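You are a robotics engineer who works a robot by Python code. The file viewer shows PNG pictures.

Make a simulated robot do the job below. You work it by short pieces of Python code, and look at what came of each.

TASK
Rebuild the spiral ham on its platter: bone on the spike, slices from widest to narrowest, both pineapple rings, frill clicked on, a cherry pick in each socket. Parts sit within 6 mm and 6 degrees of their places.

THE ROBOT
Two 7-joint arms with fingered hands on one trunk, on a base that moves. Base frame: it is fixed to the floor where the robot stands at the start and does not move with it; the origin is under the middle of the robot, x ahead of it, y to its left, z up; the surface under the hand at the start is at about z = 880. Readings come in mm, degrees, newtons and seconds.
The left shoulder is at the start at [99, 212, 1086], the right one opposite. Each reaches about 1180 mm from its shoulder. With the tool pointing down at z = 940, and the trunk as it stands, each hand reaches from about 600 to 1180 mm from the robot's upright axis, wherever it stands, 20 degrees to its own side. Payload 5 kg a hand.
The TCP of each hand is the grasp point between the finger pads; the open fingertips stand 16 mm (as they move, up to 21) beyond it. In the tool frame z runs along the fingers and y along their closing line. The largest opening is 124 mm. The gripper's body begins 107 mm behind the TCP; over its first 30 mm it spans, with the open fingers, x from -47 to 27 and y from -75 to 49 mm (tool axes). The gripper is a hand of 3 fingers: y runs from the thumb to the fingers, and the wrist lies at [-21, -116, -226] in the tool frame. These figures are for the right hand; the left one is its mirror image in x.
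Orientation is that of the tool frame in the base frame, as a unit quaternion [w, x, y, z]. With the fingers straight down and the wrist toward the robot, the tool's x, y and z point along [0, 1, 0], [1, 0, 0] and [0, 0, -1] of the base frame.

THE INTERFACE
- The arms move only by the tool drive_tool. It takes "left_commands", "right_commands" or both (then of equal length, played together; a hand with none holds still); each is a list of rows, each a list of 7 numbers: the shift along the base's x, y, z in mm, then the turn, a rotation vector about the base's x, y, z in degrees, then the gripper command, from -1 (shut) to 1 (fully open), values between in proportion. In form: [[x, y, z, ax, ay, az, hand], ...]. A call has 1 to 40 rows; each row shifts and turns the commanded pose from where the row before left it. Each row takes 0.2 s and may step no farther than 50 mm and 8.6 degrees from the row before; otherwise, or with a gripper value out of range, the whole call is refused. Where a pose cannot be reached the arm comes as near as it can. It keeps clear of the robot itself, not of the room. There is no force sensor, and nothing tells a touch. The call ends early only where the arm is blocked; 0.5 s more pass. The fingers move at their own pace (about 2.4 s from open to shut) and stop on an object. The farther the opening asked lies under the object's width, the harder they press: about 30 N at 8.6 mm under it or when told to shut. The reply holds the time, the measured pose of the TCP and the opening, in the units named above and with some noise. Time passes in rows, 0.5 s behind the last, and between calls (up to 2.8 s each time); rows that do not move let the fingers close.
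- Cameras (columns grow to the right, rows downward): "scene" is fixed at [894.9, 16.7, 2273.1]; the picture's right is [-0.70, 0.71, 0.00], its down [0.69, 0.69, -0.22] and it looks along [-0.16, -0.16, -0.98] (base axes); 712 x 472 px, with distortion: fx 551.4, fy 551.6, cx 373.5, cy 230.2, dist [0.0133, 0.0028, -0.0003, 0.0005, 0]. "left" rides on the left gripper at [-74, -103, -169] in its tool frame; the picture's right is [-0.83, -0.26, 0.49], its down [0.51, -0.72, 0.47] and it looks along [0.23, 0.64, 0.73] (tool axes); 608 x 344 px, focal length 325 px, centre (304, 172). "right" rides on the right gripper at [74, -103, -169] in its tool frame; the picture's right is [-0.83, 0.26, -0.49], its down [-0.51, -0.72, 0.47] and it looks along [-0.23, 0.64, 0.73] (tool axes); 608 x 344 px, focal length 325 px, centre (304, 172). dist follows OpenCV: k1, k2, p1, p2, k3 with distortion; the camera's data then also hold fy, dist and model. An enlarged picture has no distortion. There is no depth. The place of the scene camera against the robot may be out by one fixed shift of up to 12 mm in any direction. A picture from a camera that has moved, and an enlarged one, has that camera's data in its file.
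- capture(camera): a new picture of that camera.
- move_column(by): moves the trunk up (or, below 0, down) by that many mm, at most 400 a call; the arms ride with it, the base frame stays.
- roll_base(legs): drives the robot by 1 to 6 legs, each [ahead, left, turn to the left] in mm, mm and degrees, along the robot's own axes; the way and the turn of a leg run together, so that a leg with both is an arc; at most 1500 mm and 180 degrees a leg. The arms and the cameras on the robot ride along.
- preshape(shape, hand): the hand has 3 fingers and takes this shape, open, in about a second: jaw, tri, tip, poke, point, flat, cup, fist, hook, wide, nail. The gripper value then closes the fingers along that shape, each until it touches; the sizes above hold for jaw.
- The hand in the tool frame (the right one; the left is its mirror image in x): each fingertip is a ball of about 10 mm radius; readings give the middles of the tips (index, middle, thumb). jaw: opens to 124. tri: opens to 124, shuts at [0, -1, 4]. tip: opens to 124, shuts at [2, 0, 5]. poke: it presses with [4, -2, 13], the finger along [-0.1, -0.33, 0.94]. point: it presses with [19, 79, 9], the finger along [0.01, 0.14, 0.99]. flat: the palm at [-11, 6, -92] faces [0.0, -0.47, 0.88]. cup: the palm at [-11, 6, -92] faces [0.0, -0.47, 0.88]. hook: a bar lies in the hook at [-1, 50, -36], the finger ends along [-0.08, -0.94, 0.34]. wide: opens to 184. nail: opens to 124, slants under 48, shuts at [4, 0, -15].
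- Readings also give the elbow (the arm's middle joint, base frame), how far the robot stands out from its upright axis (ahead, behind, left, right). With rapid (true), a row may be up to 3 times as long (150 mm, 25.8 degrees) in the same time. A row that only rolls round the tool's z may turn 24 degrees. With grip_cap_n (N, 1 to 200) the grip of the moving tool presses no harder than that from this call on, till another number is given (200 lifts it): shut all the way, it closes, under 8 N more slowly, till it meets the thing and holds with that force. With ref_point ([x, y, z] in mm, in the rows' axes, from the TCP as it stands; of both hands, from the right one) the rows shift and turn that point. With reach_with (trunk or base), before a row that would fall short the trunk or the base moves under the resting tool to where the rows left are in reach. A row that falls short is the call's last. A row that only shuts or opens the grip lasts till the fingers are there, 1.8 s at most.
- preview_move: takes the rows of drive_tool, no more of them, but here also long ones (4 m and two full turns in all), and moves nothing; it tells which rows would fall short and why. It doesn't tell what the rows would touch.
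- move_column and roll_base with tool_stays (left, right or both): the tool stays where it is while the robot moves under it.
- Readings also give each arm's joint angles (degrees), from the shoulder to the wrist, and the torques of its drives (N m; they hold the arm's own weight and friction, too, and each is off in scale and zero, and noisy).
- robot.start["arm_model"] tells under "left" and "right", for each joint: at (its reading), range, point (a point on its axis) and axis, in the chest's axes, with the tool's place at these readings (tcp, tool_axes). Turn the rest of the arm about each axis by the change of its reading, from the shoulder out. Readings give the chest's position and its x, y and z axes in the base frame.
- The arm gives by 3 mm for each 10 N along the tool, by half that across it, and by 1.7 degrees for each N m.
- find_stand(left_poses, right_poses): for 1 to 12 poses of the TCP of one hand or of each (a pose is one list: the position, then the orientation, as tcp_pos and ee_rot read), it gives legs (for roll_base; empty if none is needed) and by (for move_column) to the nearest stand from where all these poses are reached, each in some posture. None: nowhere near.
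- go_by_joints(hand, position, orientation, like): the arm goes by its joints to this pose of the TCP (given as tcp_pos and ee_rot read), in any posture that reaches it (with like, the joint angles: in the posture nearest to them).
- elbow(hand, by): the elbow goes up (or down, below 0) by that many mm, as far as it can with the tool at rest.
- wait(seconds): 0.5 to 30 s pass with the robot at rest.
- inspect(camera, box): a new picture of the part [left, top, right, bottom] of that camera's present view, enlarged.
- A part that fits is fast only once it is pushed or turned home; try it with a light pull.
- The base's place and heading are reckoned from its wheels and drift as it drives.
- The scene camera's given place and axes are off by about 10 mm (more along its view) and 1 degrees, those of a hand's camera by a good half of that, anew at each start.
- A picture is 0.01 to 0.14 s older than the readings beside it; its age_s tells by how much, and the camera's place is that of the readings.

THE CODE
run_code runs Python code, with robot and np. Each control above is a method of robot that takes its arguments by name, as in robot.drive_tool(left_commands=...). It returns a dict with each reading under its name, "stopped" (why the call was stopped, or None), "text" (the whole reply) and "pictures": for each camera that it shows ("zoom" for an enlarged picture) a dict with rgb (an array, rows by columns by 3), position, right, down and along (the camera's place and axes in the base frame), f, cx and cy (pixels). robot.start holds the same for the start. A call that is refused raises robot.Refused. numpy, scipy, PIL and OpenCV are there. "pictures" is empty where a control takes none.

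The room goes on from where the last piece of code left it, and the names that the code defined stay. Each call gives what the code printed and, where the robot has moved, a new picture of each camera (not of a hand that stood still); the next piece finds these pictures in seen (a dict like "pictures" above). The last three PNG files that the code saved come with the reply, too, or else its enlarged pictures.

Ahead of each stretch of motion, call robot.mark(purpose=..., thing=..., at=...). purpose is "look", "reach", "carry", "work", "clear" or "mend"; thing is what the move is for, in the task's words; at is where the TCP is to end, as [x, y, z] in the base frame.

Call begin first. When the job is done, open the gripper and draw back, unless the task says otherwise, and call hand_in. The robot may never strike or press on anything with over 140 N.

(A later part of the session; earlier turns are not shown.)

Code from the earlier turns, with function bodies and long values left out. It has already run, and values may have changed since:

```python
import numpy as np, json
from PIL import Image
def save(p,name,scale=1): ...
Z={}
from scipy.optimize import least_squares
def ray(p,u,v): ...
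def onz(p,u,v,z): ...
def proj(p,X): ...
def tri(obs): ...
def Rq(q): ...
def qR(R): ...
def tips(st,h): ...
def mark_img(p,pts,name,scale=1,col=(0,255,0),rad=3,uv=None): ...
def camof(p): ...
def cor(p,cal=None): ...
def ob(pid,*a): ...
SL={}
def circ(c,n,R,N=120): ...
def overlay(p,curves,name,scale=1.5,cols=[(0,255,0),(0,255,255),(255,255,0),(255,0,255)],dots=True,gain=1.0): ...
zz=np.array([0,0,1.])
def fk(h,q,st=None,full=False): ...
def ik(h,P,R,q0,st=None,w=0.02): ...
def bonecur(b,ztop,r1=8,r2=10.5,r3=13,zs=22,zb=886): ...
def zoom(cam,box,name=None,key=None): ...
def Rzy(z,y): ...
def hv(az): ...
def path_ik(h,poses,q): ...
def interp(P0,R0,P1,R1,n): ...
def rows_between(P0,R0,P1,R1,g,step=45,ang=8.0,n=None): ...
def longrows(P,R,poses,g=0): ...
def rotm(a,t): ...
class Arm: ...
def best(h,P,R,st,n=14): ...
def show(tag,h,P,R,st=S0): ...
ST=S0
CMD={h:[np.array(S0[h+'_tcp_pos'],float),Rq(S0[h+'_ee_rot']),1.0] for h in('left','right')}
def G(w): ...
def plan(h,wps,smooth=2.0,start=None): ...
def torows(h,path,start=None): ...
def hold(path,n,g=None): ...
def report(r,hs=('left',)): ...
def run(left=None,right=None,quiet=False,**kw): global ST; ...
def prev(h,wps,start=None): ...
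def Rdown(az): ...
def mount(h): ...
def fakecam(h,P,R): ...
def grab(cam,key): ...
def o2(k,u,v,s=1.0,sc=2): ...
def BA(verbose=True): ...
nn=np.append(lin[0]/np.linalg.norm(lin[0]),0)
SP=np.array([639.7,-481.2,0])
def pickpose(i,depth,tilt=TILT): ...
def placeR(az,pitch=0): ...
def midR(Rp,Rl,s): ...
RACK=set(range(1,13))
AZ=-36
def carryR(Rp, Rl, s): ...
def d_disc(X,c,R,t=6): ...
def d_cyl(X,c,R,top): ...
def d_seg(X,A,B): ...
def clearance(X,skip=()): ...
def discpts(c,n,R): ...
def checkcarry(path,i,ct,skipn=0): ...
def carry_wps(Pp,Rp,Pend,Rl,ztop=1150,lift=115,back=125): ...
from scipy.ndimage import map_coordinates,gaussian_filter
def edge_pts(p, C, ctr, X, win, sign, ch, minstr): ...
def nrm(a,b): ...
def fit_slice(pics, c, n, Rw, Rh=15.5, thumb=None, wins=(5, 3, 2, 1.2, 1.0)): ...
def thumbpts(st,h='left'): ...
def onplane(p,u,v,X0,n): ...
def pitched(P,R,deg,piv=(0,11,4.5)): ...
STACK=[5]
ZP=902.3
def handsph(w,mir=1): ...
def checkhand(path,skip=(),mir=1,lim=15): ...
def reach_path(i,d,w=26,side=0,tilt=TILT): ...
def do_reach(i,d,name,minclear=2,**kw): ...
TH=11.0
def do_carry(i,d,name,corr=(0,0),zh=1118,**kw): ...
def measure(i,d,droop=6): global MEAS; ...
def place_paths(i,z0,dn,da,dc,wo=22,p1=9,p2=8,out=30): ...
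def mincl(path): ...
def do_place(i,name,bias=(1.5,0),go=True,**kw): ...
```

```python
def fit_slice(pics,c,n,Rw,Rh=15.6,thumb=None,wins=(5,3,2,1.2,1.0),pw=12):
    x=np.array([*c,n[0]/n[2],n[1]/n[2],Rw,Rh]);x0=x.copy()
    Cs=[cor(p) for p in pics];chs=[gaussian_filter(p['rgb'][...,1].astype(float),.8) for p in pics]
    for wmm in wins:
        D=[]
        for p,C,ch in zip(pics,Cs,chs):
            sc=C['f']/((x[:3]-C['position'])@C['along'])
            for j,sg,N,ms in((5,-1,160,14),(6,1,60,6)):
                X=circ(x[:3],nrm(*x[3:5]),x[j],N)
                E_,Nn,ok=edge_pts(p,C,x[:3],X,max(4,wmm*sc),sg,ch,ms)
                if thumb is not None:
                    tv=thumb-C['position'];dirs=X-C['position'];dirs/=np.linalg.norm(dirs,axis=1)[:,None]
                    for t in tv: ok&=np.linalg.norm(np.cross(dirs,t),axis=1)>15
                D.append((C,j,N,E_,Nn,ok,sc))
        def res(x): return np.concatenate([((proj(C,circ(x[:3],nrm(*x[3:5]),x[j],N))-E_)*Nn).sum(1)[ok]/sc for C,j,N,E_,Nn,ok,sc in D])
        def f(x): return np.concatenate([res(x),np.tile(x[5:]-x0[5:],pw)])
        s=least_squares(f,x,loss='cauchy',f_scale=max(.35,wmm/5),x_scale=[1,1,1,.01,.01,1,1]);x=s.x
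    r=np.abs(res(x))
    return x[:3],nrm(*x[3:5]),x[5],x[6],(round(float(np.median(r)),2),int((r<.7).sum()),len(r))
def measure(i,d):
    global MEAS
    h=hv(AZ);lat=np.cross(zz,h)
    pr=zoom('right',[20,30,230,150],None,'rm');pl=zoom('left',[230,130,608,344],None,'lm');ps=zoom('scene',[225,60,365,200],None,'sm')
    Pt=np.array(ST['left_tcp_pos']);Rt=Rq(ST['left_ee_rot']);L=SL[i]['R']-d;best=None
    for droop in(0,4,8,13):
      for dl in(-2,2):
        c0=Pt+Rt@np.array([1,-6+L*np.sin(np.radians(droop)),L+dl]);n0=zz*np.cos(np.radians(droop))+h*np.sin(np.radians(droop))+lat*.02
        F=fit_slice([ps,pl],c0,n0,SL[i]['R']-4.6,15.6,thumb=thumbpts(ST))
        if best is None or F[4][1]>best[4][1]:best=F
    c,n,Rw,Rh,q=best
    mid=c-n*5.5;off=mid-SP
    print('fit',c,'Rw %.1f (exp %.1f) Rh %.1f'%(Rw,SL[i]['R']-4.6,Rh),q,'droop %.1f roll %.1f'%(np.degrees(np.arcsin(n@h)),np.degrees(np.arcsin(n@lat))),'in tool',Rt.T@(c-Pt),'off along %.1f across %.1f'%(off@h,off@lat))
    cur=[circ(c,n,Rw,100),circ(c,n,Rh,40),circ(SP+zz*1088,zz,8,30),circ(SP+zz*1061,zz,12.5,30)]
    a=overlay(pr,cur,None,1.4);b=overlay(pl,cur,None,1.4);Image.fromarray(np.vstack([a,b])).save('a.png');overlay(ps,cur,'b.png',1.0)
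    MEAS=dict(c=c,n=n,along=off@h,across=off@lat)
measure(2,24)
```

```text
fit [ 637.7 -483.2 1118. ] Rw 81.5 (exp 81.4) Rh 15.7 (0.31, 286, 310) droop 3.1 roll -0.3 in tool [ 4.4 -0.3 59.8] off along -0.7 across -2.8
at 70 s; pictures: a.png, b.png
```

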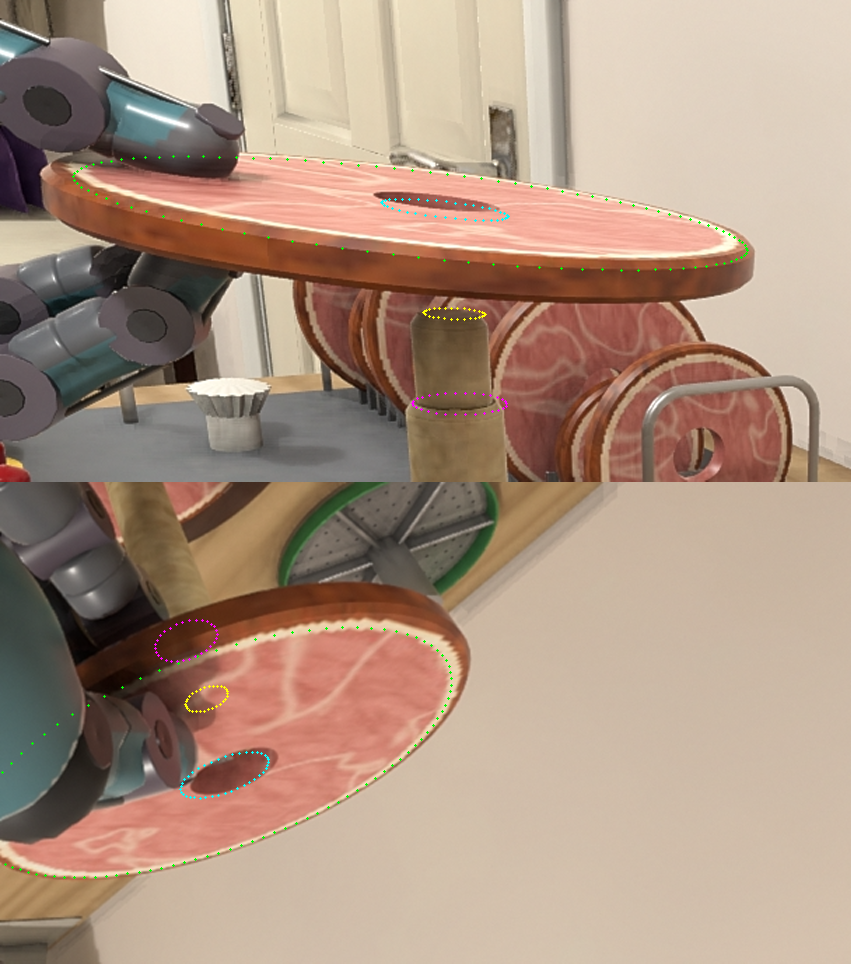

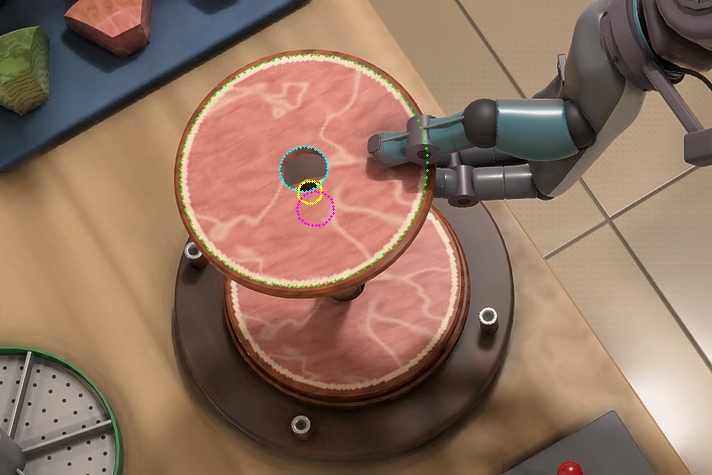

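```python
def measure(i,d):
    global MEAS
    h=hv(AZ);lat=np.cross(zz,h)
    pr=zoom('right',[20,30,230,150],None,'rm');pl=zoom('left',[230,130,608,344],None,'lm');ps=zoom('scene',[225,60,365,200],None,'sm')
    Pt=np.array(ST['left_tcp_pos']);Rt=Rq(ST['left_ee_rot']);L=SL[i]['R']-d;best=None
    for droop in(0,4,8,13):
      for dl in(-2,2):
        c0=Pt+Rt@np.array([1,-6+L*np.sin(np.radians(droop)),L+dl]);n0=zz*np.cos(np.radians(droop))+h*np.sin(np.radians(droop))+lat*.02
        F=fit_slice([ps,pl],c0,n0,SL[i]['R']-4.6,15.6,thumb=thumbpts(ST))
        if best is None or F[4][1]>best[4][1]:best=F
    for tag in('scene+left','scene+right'):
        if tag=='scene+right': best=fit_slice([ps,pr],best[0]+[0,1,2],best[1],SL[i]['R']-4.6,15.6,thumb=thumbpts(ST),wins=(2,1.2,1,.8))
        c,n,Rw,Rh,q=best
        mid=c-n*5.5;off=mid-SP
        print(tag,c,'Rw %.1f (exp %.1f) Rh %.1f'%(Rw,SL[i]['R']-4.6,Rh),q,'droop %.1f roll %.1f'%(np.degrees(np.arcsin(n@h)),np.degrees(np.arcsin(n@lat))),'in tool',Rt.T@(c-Pt),'off along %.1f across %.1f'%(off@h,off@lat))
    cur=[circ(c,n,Rw,100),circ(c,n,Rh,40),circ(SP+zz*1088,zz,8,30),circ(SP+zz*1061,zz,12.5,30)]
    a=overlay(pr,cur,None,1.4);b=overlay(pl,cur,None,1.4);Image.fromarray(np.vstack([a,b])).save('a.png');overlay(ps,cur,'b.png',1.0)
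    MEAS=dict(c=c,n=n,along=off@h,across=off@lat)
measure(2,24)
assert abs(MEAS['along']+1.5)<2 and abs(MEAS['across']+2)<2
import shutil;shutil.copy('a.png','c.png')
do_place(2,'third slice',bias=(0.3,0))
```

```text
scene+left [ 637.7 -483.3 1117.9] Rw 81.5 (exp 81.4) Rh 15.7 (0.32, 283, 312) droop 3.0 roll -0.3 in tool [ 4.5 -0.1 59.8] off along -0.7 across -2.9
scene+right [ 638.  -482.4 1119.7] Rw 81.1 (exp 81.4) Rh 15.7 (0.21, 351, 368) droop 3.0 roll 0.3 in tool [ 3.6 -2.  59.6] off along -1.0 across -2.0
corr 1.3 2.0 z0 990.3 dn 24 rows 16 8 {'stack': (3.1, 12)}
t 73.2 stopped None chest [81.8, -0.7, 1099.7]
left tcp [ 592.  -444.6  990.2] err [ 0.  -0.6 -0.7] rot err [-0.3  0.   0. ] w 26.3
   q [134.7, -11.8, -89.4, 101.5, 54.3, -78.9, -97.2] elbow [556.7, 80.1, 1155.2] tips [[-8.4, 25.0, 5.2], [16.2, 23.1, 5.5], [0.5, -21.7, 3.3]]
   tq [36.1, 5.0, 18.6, -0.59, -1.04, -0.07, -0.05]
placed 2 off [-3.1  1.1 -0.4] tilt [-0.1  0.1] Rw 81.2 (0.33, 351, 398)
at 75 s; pictures: scene, left, b.png, c.png, a.png
```

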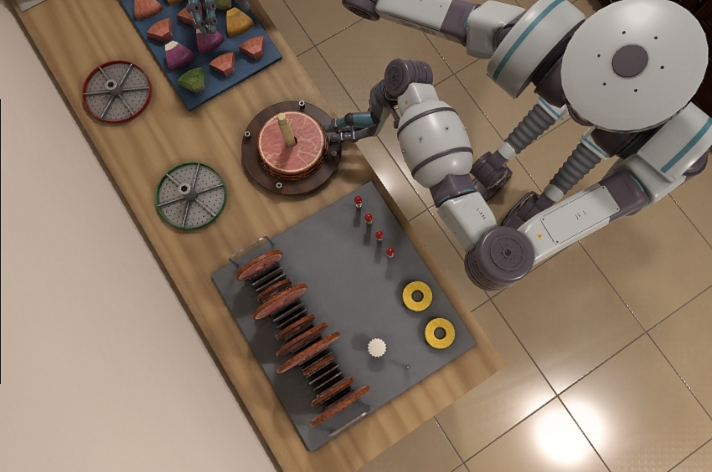

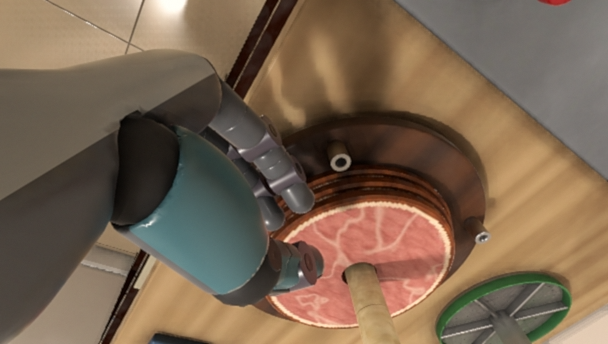

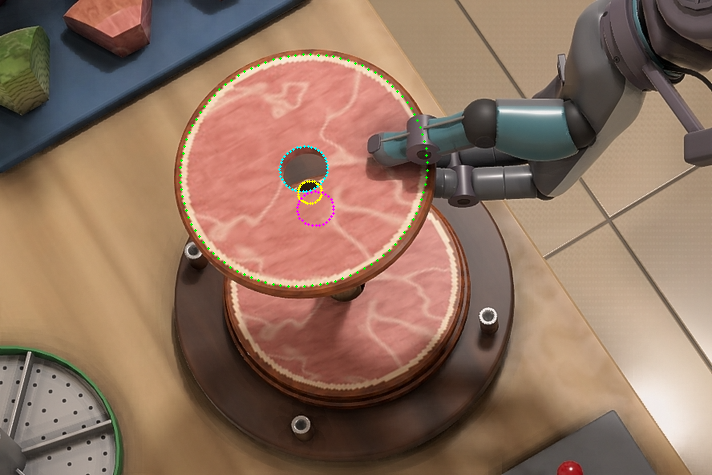

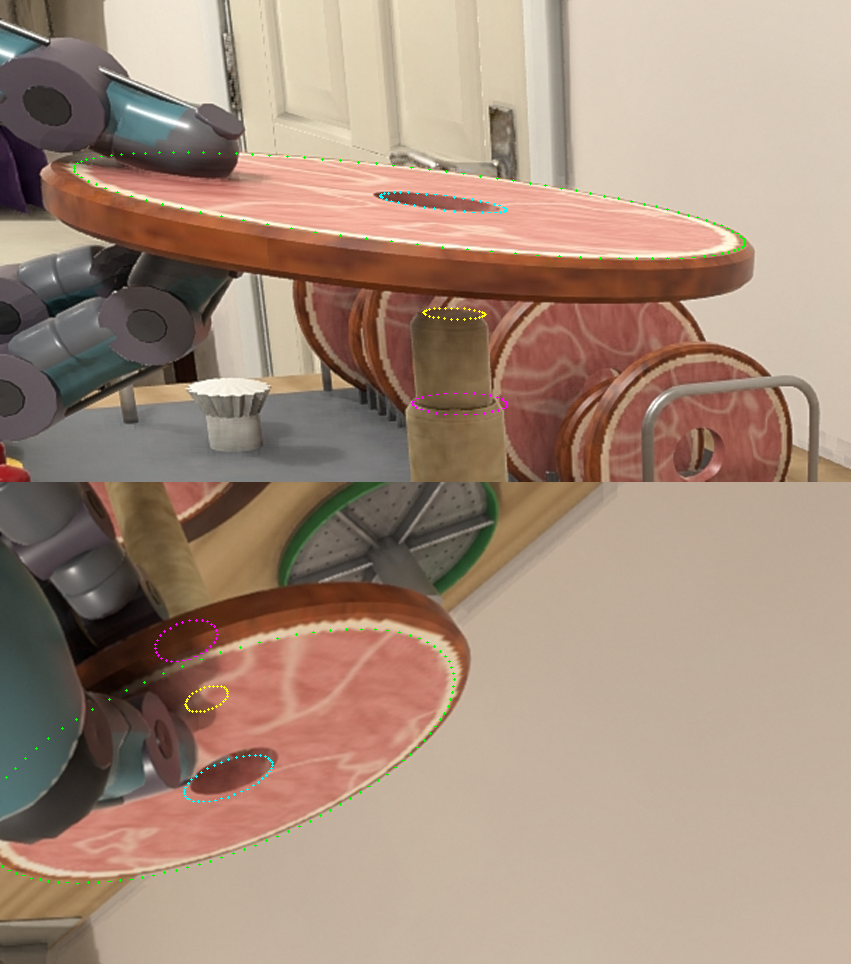

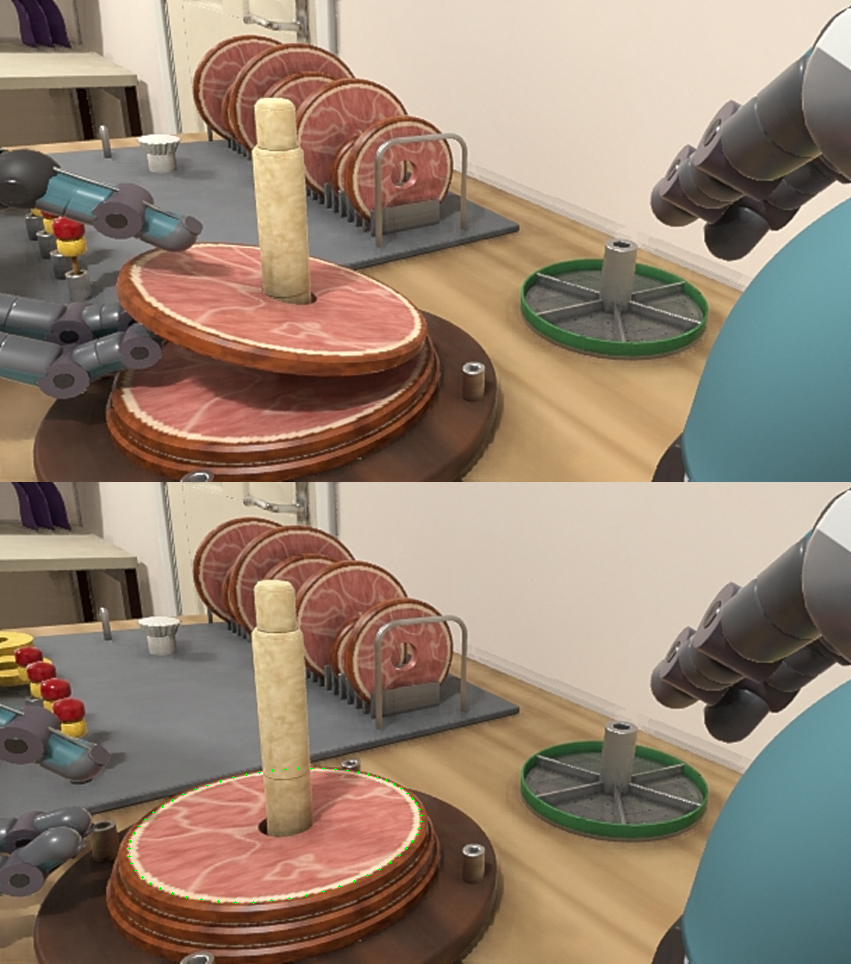

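```python
for i in(8,12,4):
  for d in(12,15,18,22):
    for w,side in((22,0),(22,1.5),(20,1)):
        Pp,Rp=pickpose(i,d);print(i,d,w,side,checkhand([(Pp+nn*side,Rp,G(w))],lim=12))
```

```text
8 12 22 0 {'sl7': (0.6, 0), 'sl8': (4.5, 0)}
8 12 22 1.5 {'sl7': (1.2, 0), 'sl8': (3.0, 0)}
8 12 20 1 {'sl7': (1.5, 0), 'sl8': (2.5, 0)}
8 15 22 0 {'sl7': (-2.1, 0), 'sl8': (4.5, 0)}
8 15 22 1.5 {'sl7': (-0.9, 0), 'sl8': (3.0, 0)}
8 15 20 1 {'sl7': (-0.4, 0), 'sl8': (2.5, 0)}
8 18 22 0 {'sl7': (-2.7, 0), 'sl8': (4.5, 0)}
8 18 22 1.5 {'sl7': (-1.2, 0), 'sl8': (3.0, 0)}
8 18 20 1 {'sl7': (-0.7, 0), 'sl8': (2.5, 0)}
8 22 22 0 {'sl7': (-3.1, 0), 'sl8': (4.5, 0)}
8 22 22 1.5 {'sl7': (-1.6, 0), 'sl8': (3.0, 0)}
8 22 20 1 {'sl7': (-1.1, 0), 'sl8': (2.5, 0)}
12 12 22 0 {'sl11': (11.7, 0), 'sl12': (4.5, 0)}
12 12 22 1.5 {'sl11': (11.9, 0), 'sl12': (3.0, 0)}
12 12 20 1 {'sl12': (2.5, 0)}
12 15 22 0 {'sl11': (8.8, 0), 'sl12': (4.5, 0), 'hL1': (11.2, 0)}
12 15 22 1.5 {'sl11': (9.0, 0), 'sl12': (3.0, 0), 'hL1': (10.4, 0)}
12 15 20 1 {'sl11': (9.1, 0), 'sl12': (2.5, 0), 'hL1': (11.2, 0)}
12 18 22 0 {'sl11': (5.8, 0), 'sl12': (4.5, 0), 'hL1': (9.0, 0)}
12 18 22 1.5 {'sl11': (6.1, 0), 'sl12': (3.0, 0), 'hL1': (8.1, 0)}
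12 18 20 1 {'sl11': (6.2, 0), 'sl12': (2.5, 0), 'hL1': (9.0, 0)}
12 22 22 0 {'sl11': (1.8, 0), 'sl12': (4.5, 0), 'hL1': (6.3, 0)}
12 22 22 1.5 {'sl11': (2.3, 0), 'sl12': (3.0, 0), 'hL1': (5.2, 0)}
12 22 20 1 {'sl11': (2.6, 0), 'sl12': (2.5, 0), 'hL1': (6.3, 0)}
4 12 22 0 {'sl4': (4.5, 0)}
4 12 22 1.5 {'sl4': (3.0, 0)}
4 12 20 1 {'sl4': (2.5, 0)}
4 15 22 0 {'sl4': (4.5, 0)}
4 15 22 1.5 {'sl4': (3.0, 0)}
4 15 20 1 {'sl4': (2.5, 0)}
4 18 22 0 {'sl4': (4.5, 0)}
4 18 22 1.5 {'sl4': (3.0, 0)}
4 18 20 1 {'sl4': (2.5, 0)}
4 22 22 0 {'sl4': (4.5, 0)}
4 22 22 1.5 {'sl4': (3.0, 0)}
4 22 20 1 {'sl4': (2.5, 0)}
at 75 s; pictures: none, as the robot has not moved
```

```python
def do_reach(i,d,name,minclear=2,comp=1.6,**kw):
    path,Pp,Rp,wps=reach_path(i,d,**kw)
    cc=checkhand(path,skip=());print('rows',len(path),'clear',cc);pv=prev('left',wps);print(pv)
    assert pv.startswith('every') and min([v[0] for v in cc.values()]+[99])>minclear
    side=kw.get('side',0);path,Pp,Rp,wps=reach_path(i,d,**{**kw,'side':side+comp})
    robot.mark(purpose='reach',thing=name,at=list(map(float,Pp)))
    Pq=Pp-nn*side
    path=path+[(Pp,Rp,path[-1][2])]+[(Pp-nn*side/2,Rp,-1),(Pq,Rp,-1)]
    r=run(left=path);Z['pk']=zoom('left',[230,130,608,344]);save(Z['pk'],'c.png');return Pq,Rp
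do_reach(8,13,'fourth slice',minclear=-.5,w=21,side=1.2)
assert 1.5<ST['left_gripper_width']<9
do_carry(8,13,'fourth slice',corr=(2,1),zh=1120)
measure(8,13)
```

```text
rows 23 clear {'sl7': (-0.2, 22), 'sl8': (2.6, 22)}
every row is in reach
t 82.2 stopped None chest [82.1, -0.8, 1099.2]
left tcp [ 944.2  -58.5 1031.8] err [ 0.5  1.4 -0.5] rot err [ 0.2  0.4 -0.2] w 4.7
   q [127.3, 16.0, -68.0, 58.1, 103.6, -75.3, -69.8] elbow [566.8, 311.6, 1108.9] tips [[-8.7, 10.4, 5.1], [15.2, 10.4, 5.0], [-0.2, -13.7, 2.8]]
   tq [55.35, 1.69, 16.92, 4.88, 1.35, 0.81, 0.11]
rows 32 {'sl7': (25, 0), 'sl9': (19, 0), 'bone': (26, 31)} {} every row is in reach
t 89.2 stopped None chest [82.0, -0.6, 1098.7]
left tcp [ 585.  -440.7 1119.7] err [-1.   0.2 -0.3] rot err [ 0.1 -0.1 -0. ] w 4.4
   q [148.1, -10.0, -86.4, 103.1, 57.7, -76.5, -93.8] elbow [530.5, 92.3, 1263.2] tips [[-8.7, 10.4, 5.1], [13.9, 10.9, 5.1], [0.1, -15.2, 3.0]]
   tq [33.62, 10.97, 19.02, -4.84, -1.83, -0.06, -0.26]
scene+left [ 635.2 -482.6 1119.5] Rw 77.0 (exp 76.0) Rh 15.7 (0.25, 294, 319) droop 4.2 roll 0.9 in tool [ 4.4  0.3 65.2] off along -3.2 across -3.8
scene+right [ 635.7 -481.5 1121.8] Rw 76.7 (exp 76.0) Rh 15.7 (0.2, 348, 361) droop 4.3 roll 1.4 in tool [ 3.2 -2.  65. ] off along -3.5 across -2.8
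at 89 s; pictures: scene, left, c.png, a.png, b.png
```

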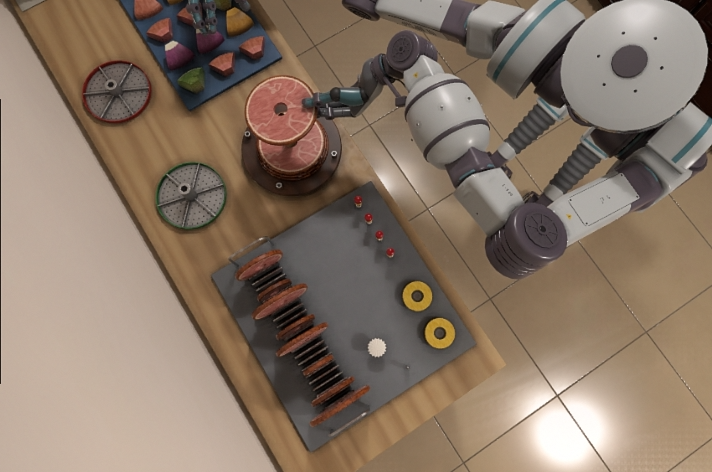

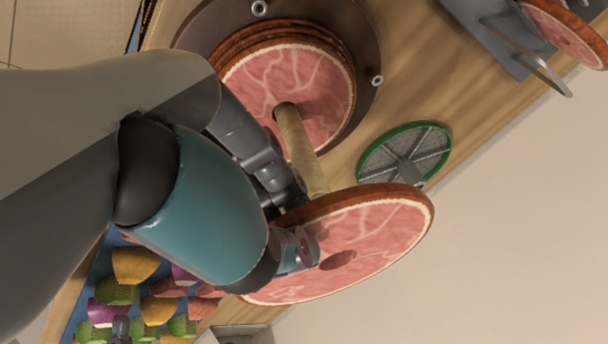

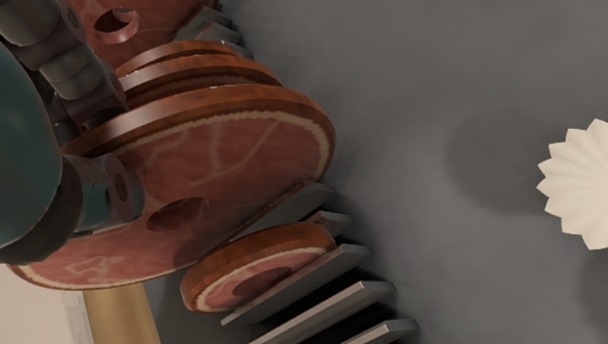

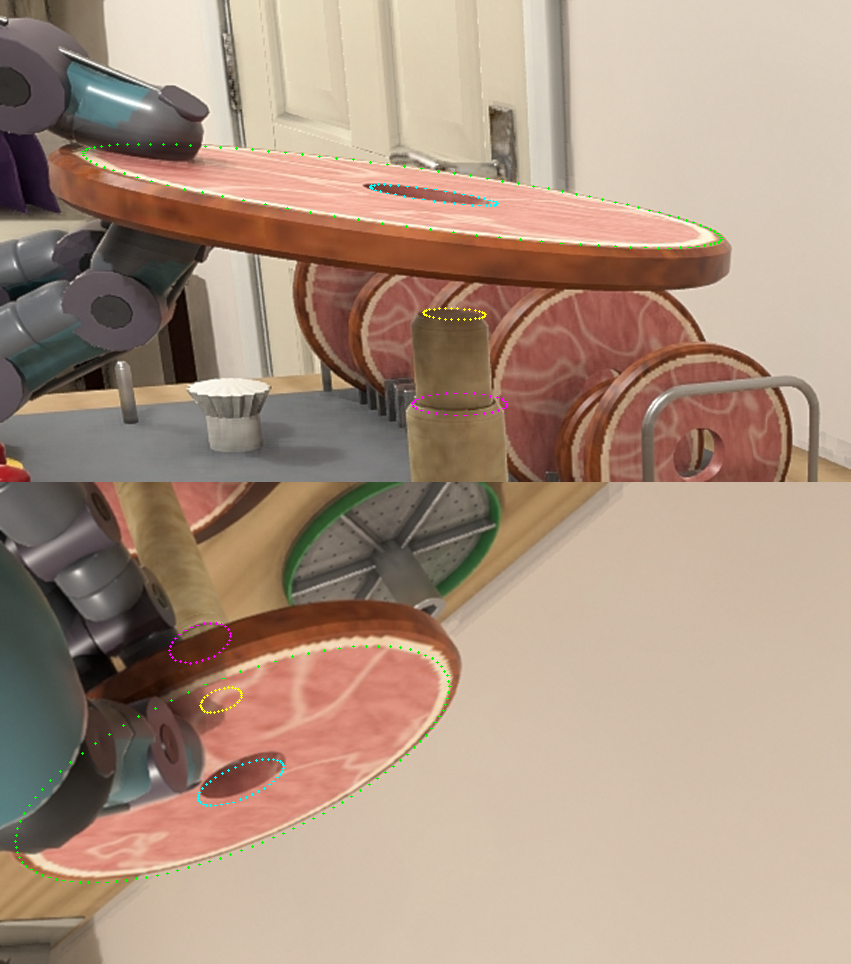

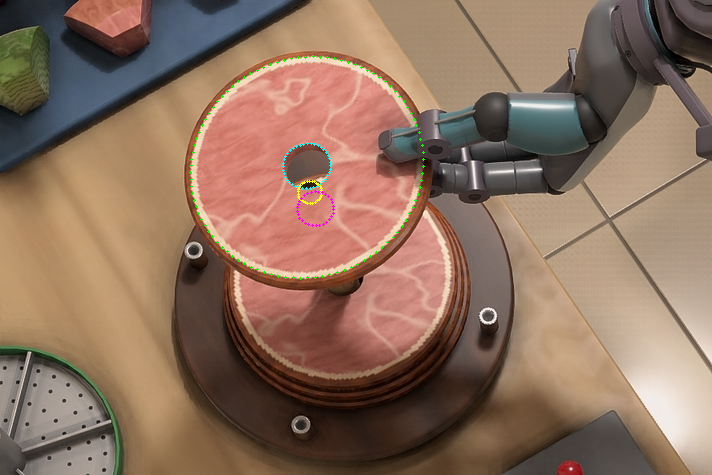

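```python
do_place(8,'fourth slice',bias=(0.2,0),out=24)
```

```text
corr 3.7 2.8 z0 997.3 dn 24 rows 16 7 {'stack': (2.8, 18)}
t 93.6 stopped None chest [81.1, 0.9, 1099.3]
left tcp [ 590.5 -441.5  996.5] err [ 0.1 -0.8 -1.4] rot err [-0.2 -0.4 -0.1] w 22.4
   q [134.8, -11.4, -88.9, 102.1, 54.2, -79.5, -97.4] elbow [555.2, 80.5, 1160.4] tips [[-9.2, 20.6, 5.6], [16.3, 20.0, 5.2], [-0.6, -22.1, 2.9]]
   tq [36.06, 5.18, 19.46, -0.75, -1.22, 0.03, -0.39]
placed 8 off [-2.9  1.1 -0.5] tilt [-0.2  0.1] Rw 76.7 (0.31, 378, 390)
at 95 s; pictures: scene, left, a.png
```

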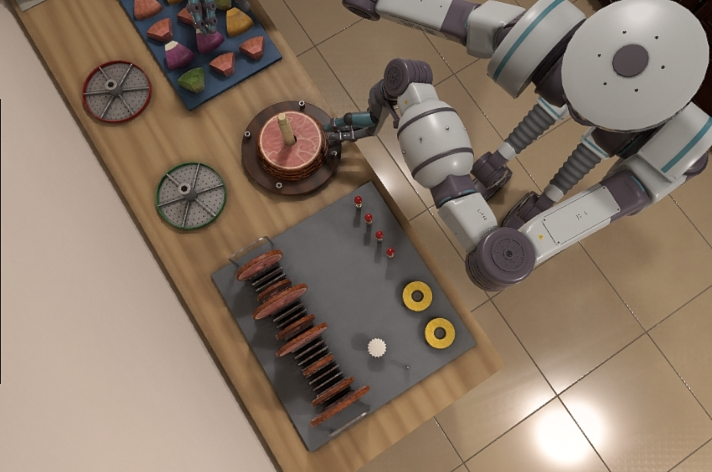

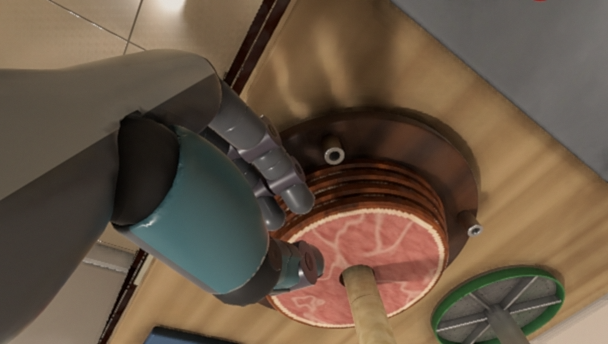

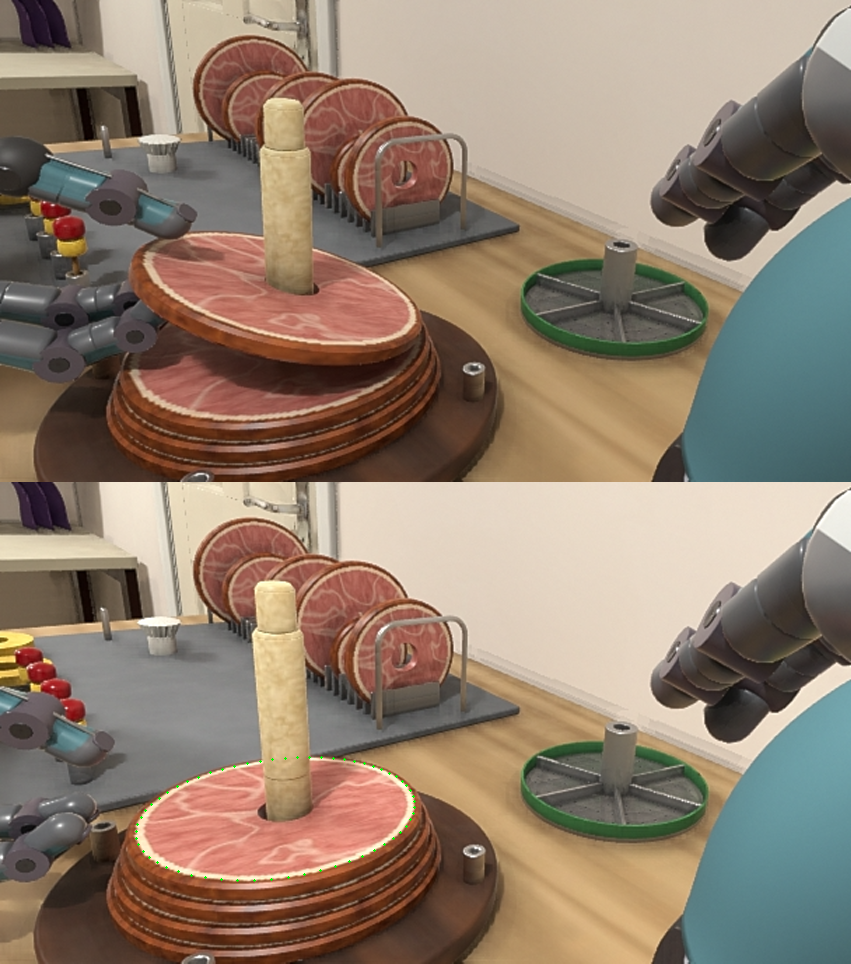

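```python
do_reach(12,14,'fifth slice',w=24,comp=.8)
assert 1.5<ST['left_gripper_width']<9
do_carry(12,14,'fifth slice',corr=(4,2.5),zh=1118)
measure(12,14)
```

```text
rows 23 clear {'sl11': (8.4, 22), 'sl12': (5.3, 22), 'hL1': (10.5, 22)}
every row is in reach
t 101.9 stopped None chest [84.1, -0.4, 1095.0]
left tcp [ 977.    71.5 1021.7] err [-0.8 -0.5 -1.1] rot err [ 0.3  0.1 -0.1] w 5.9
   q [126.1, 21.9, -64.1, 52.4, 104.5, -81.5, -80.5] elbow [555.9, 359.6, 1097.2] tips [[-7.1, 11.9, 5.1], [14.9, 12.0, 4.9], [0.6, -14.4, 2.5]]
   tq [52.96, 0.62, 14.59, 6.5, 1.42, 0.61, 0.21]
rows 33 {'sl11': (24, 0), 'bone': (24, 32), 'hL1': (28, 0)} {} every row is in reach
t 108.9 stopped None chest [83.2, 0.1, 1098.5]
left tcp [ 592.5 -444.2 1117.9] err [-0.4 -0.1 -0.1] rot err [-0.4 -0.   0.3] w 5.6
   q [146.7, -10.1, -86.1, 102.2, 56.7, -76.6, -94.6] elbow [534.1, 92.5, 1253.7] tips [[-10.7, 11.3, 5.5], [13.8, 10.2, 4.1], [-2.2, -13.8, 2.5]]
   tq [34.29, 9.54, 19.34, -4.46, -1.64, -0.01, -0.42]
scene+left [ 641.4 -478.7 1120.5] Rw 72.4 (exp 71.6) Rh 15.7 (0.25, 308, 338) droop 3.7 roll 1.6 in tool [-0.5 -2.3 59.8] off along -0.5 across 2.9
scene+right [ 641.4 -478.5 1120.9] Rw 72.2 (exp 71.6) Rh 15.7 (0.2, 331, 340) droop 3.8 roll 1.9 in tool [-0.6 -2.7 59.7] off along -0.6 across 3.0
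at 109 s; pictures: scene, left, c.png, a.png, b.png
```

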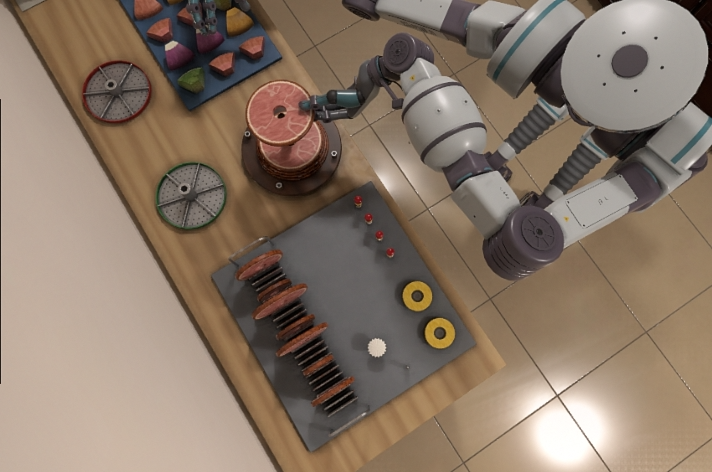

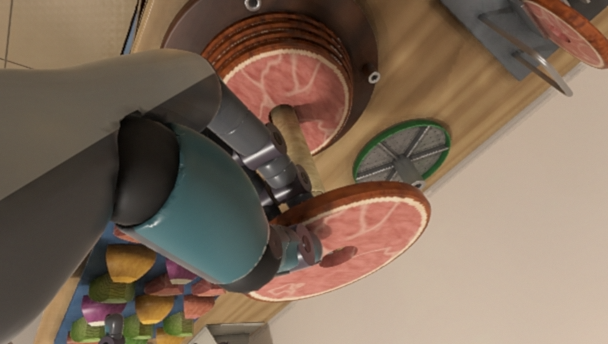

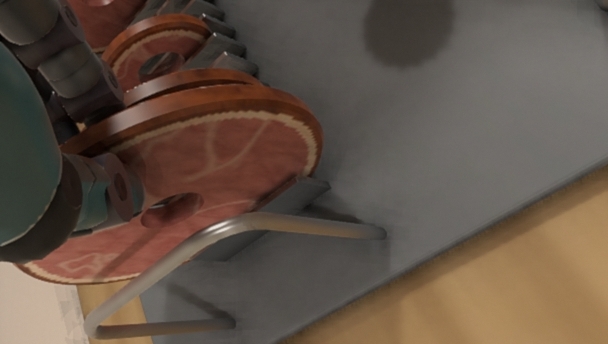

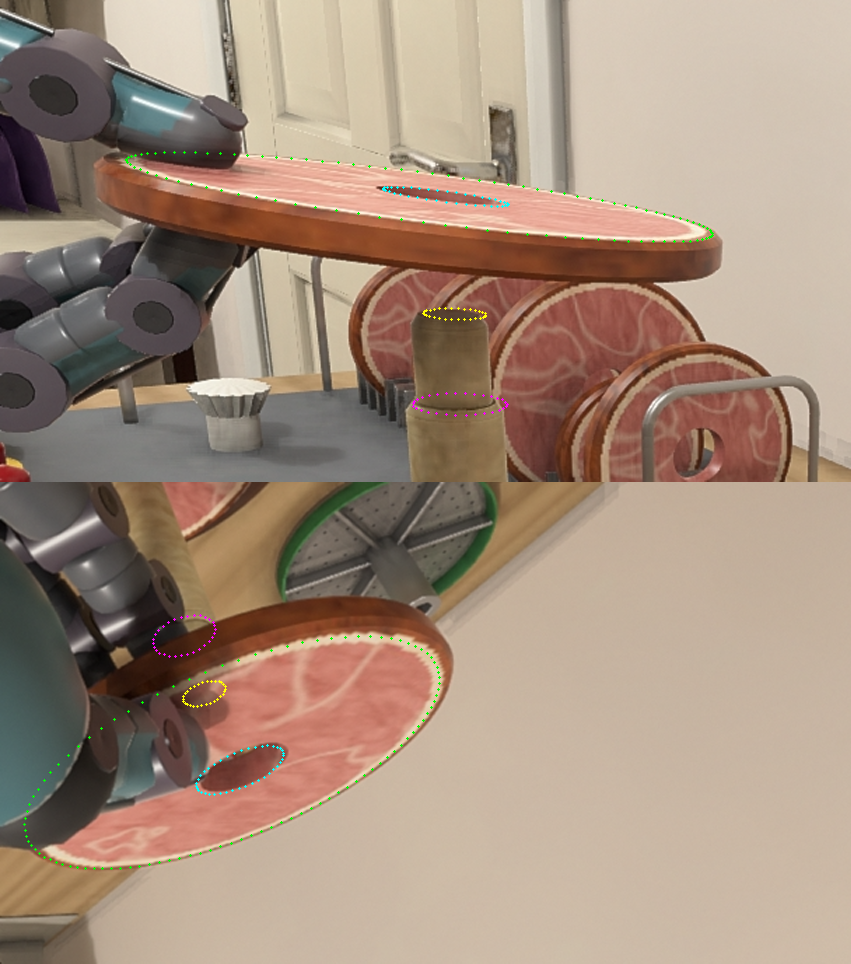

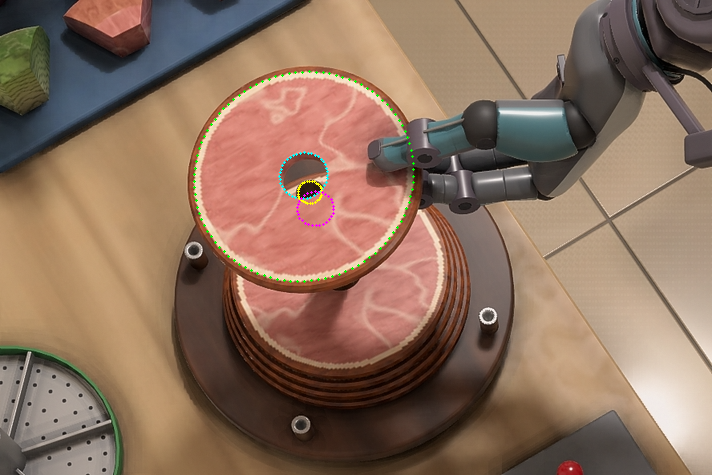

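```python
do_place(12,'fifth slice',bias=(0.0,0),out=24)
```

```text
corr 0.6 -3.0 z0 1008.3 dn 24 rows 15 7 {'stack': (3.2, 17)}
t 112.4 stopped None chest [83.5, -0.3, 1096.7]
left tcp [ 591.3 -445.5 1007.3] err [-0.1  1.2 -1.6] rot err [-0.2 -0.2  0.3] w 26.2
   q [138.4, -12.0, -89.5, 100.9, 57.2, -77.6, -96.5] elbow [549.8, 77.4, 1184.0] tips [[-8.6, 22.5, 4.1], [15.5, 21.8, 4.2], [0.0, -22.3, 2.5]]
   tq [35.46, 5.5, 18.17, -0.28, -1.03, 0.01, -0.34]
placed 12 off [-3.1  1.4 -0.5] tilt [-0.1  0.1] Rw 72.2 (0.32, 362, 391)
at 114 s; pictures: scene, left, a.png
```

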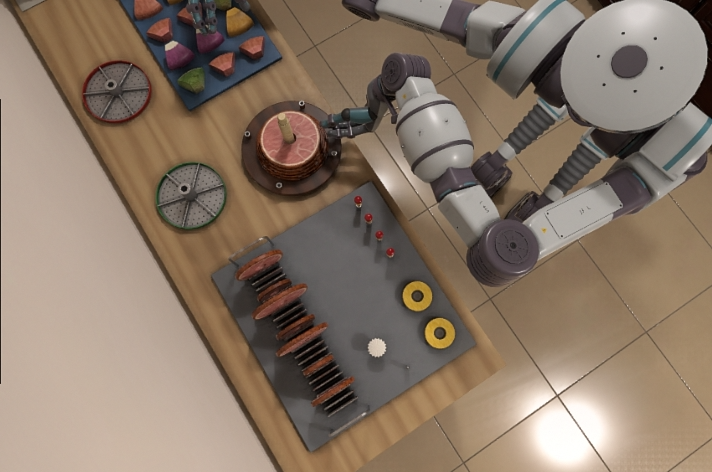

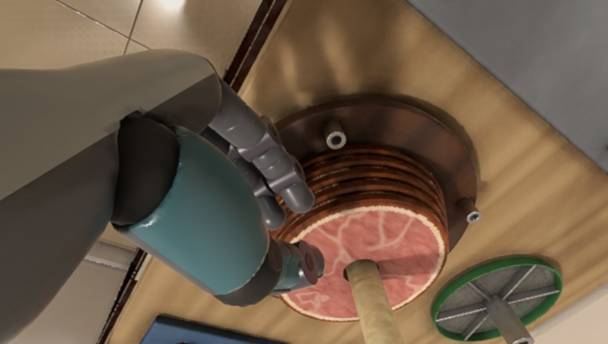

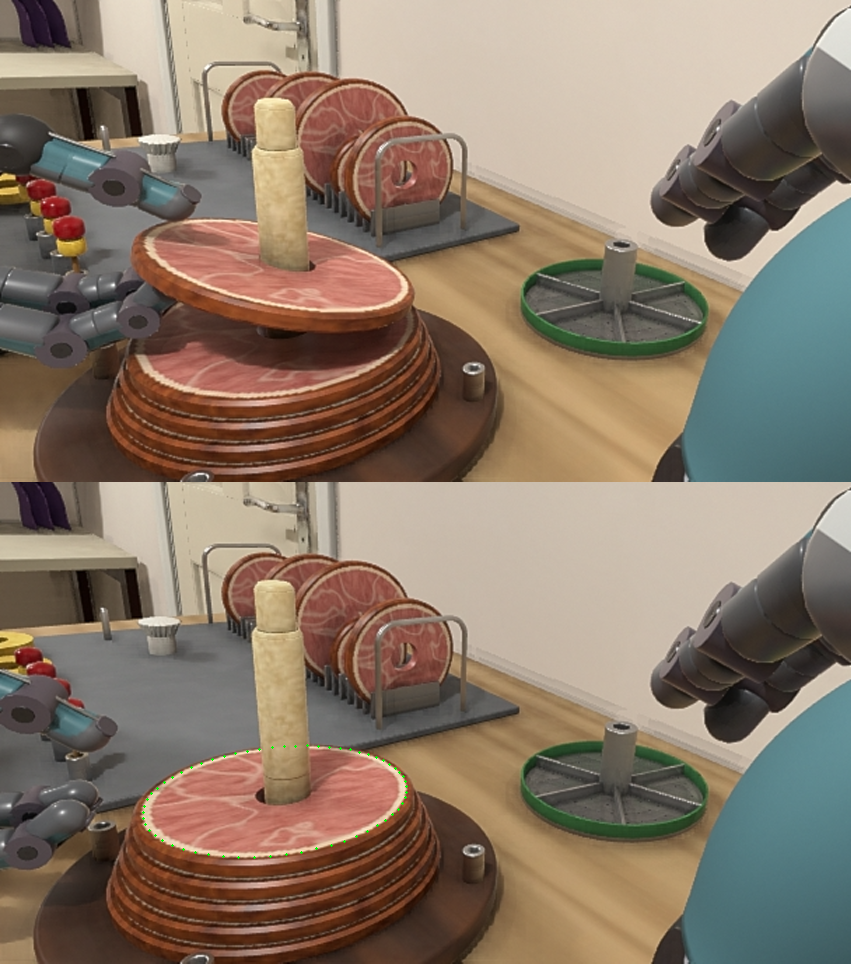

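```python
do_reach(4,13,'sixth slice',w=26,comp=.8)
assert 1.5<ST['left_gripper_width']<9
do_carry(4,13,'sixth slice',corr=(3.5,1.5),zh=1116,lift=100,back=105,ztop=1132)
measure(4,13)
```

```text
rows 22 clear {'sl4': (6.3, 21)}
every row is in reach
t 120.7 stopped None chest [82.4, 0.5, 1100.0]
left tcp [ 915.5 -195.4 1014. ] err [ 1.2 -0.7 -1.6] rot err [ 0.3 -0.1  0.1] w 8.9
   q [128.2, 6.9, -73.1, 57.5, 101.6, -68.0, -62.3] elbow [575.5, 236.2, 1116.5] tips [[-8.3, 11.3, 4.2], [15.3, 11.2, 4.3], [-0.1, -13.5, 2.7]]
   tq [52.91, 1.16, 16.01, 4.69, 1.19, 0.85, 0.0]
rows 30 {'sl3': (24, 0), 'bone': (22, 29)} {} every row is in reach
t 127.2 stopped None chest [83.3, 0.2, 1099.6]
left tcp [ 596.6 -447.3 1114. ] err [ 2.1 -0.8 -2. ] rot err [-0.1 -0.3  0.2] w 7.0
   q [151.3, -10.3, -90.1, 101.6, 59.4, -71.8, -92.0] elbow [519.5, 89.0, 1287.0] tips [[-8.3, 11.3, 4.2], [15.5, 10.9, 4.0], [-0.1, -13.5, 2.7]]
   tq [32.88, 11.65, 17.28, -4.19, -1.44, -0.22, -0.29]
scene+left [ 640.5 -480.8 1118.6] Rw 67.7 (exp 67.3) Rh 15.7 (0.23, 296, 312) droop 1.2 roll 0.7 in tool [ 1.5 -4.3 55.2] off along 0.3 across 0.7
scene+right [ 640.7 -480.3 1119.7] Rw 67.4 (exp 67.3) Rh 15.7 (0.19, 334, 349) droop 1.3 roll 1.3 in tool [ 1.  -5.4 55.1] off along 0.2 across 1.2
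at 127 s; pictures: scene, left, c.png, a.png, b.png
```

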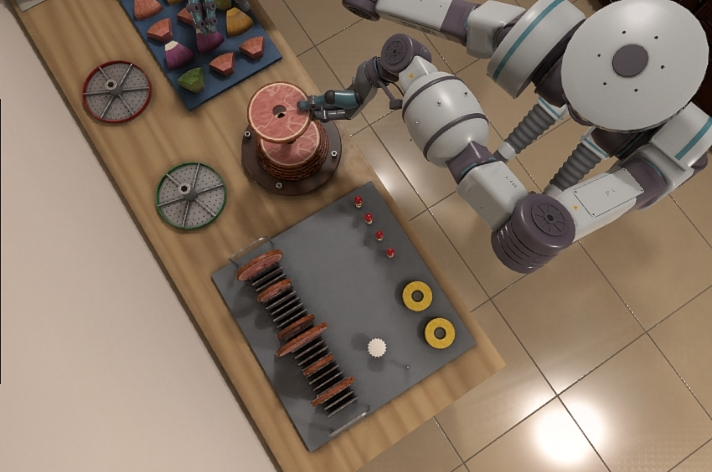

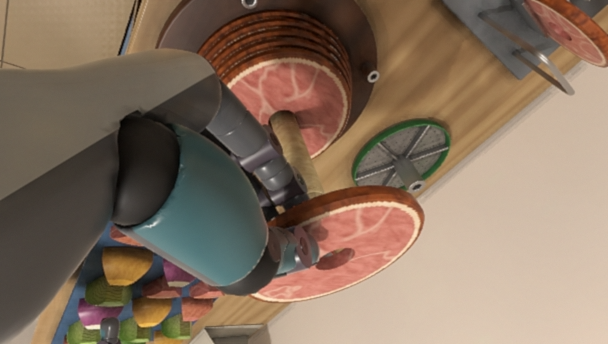

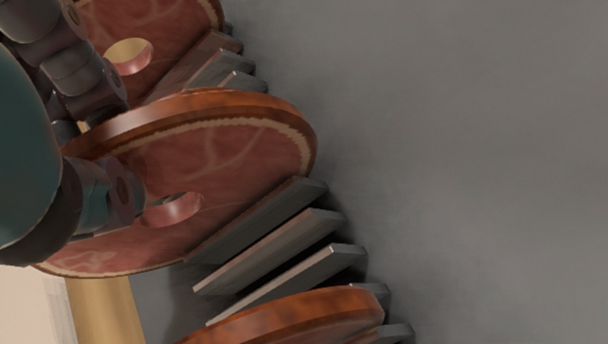

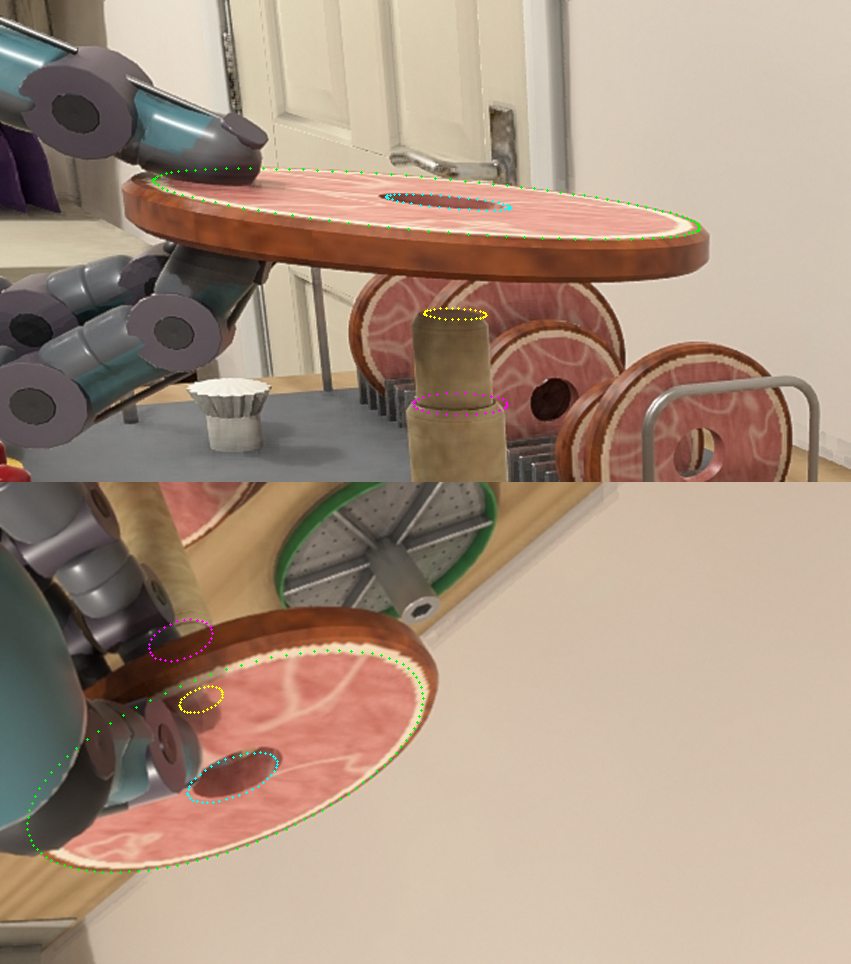

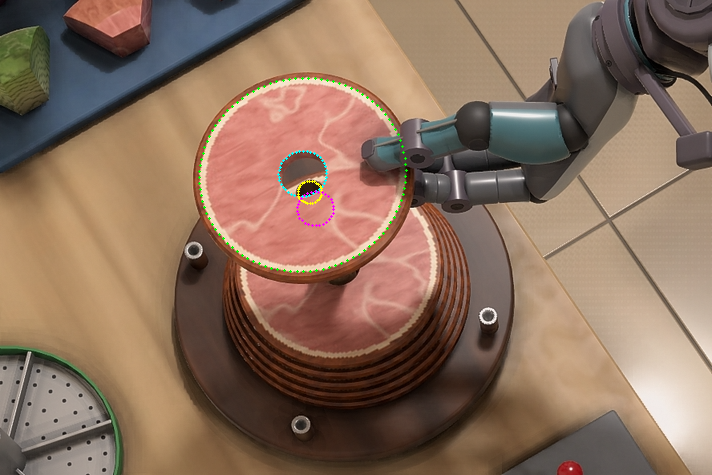

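```python
do_place(4,'sixth slice',bias=(0.8,0),out=24)
```

```text
corr 0.6 -1.2 z0 1017.3 dn 21 rows 15 7 {'stack': (3.2, 11)}
t 130.7 stopped None chest [82.8, -0.9, 1095.5]
left tcp [ 595.7 -449.  1017. ] err [ 1.5 -1.3 -0.9] rot err [-0.4 -0.2  0.3] w 23.0
   q [140.2, -12.1, -89.7, 100.2, 58.7, -76.5, -96.4] elbow [544.5, 76.3, 1199.1] tips [[-9.2, 23.5, 5.4], [15.8, 21.3, 5.5], [0.1, -22.2, 3.6]]
   tq [34.98, 7.95, 17.68, -1.49, -0.93, -0.21, -0.25]
placed 4 off [-2.   1.9 -0.3] tilt [-0.2  0.1] Rw 67.4 (0.31, 363, 402)
at 133 s; pictures: scene, left, a.png
```

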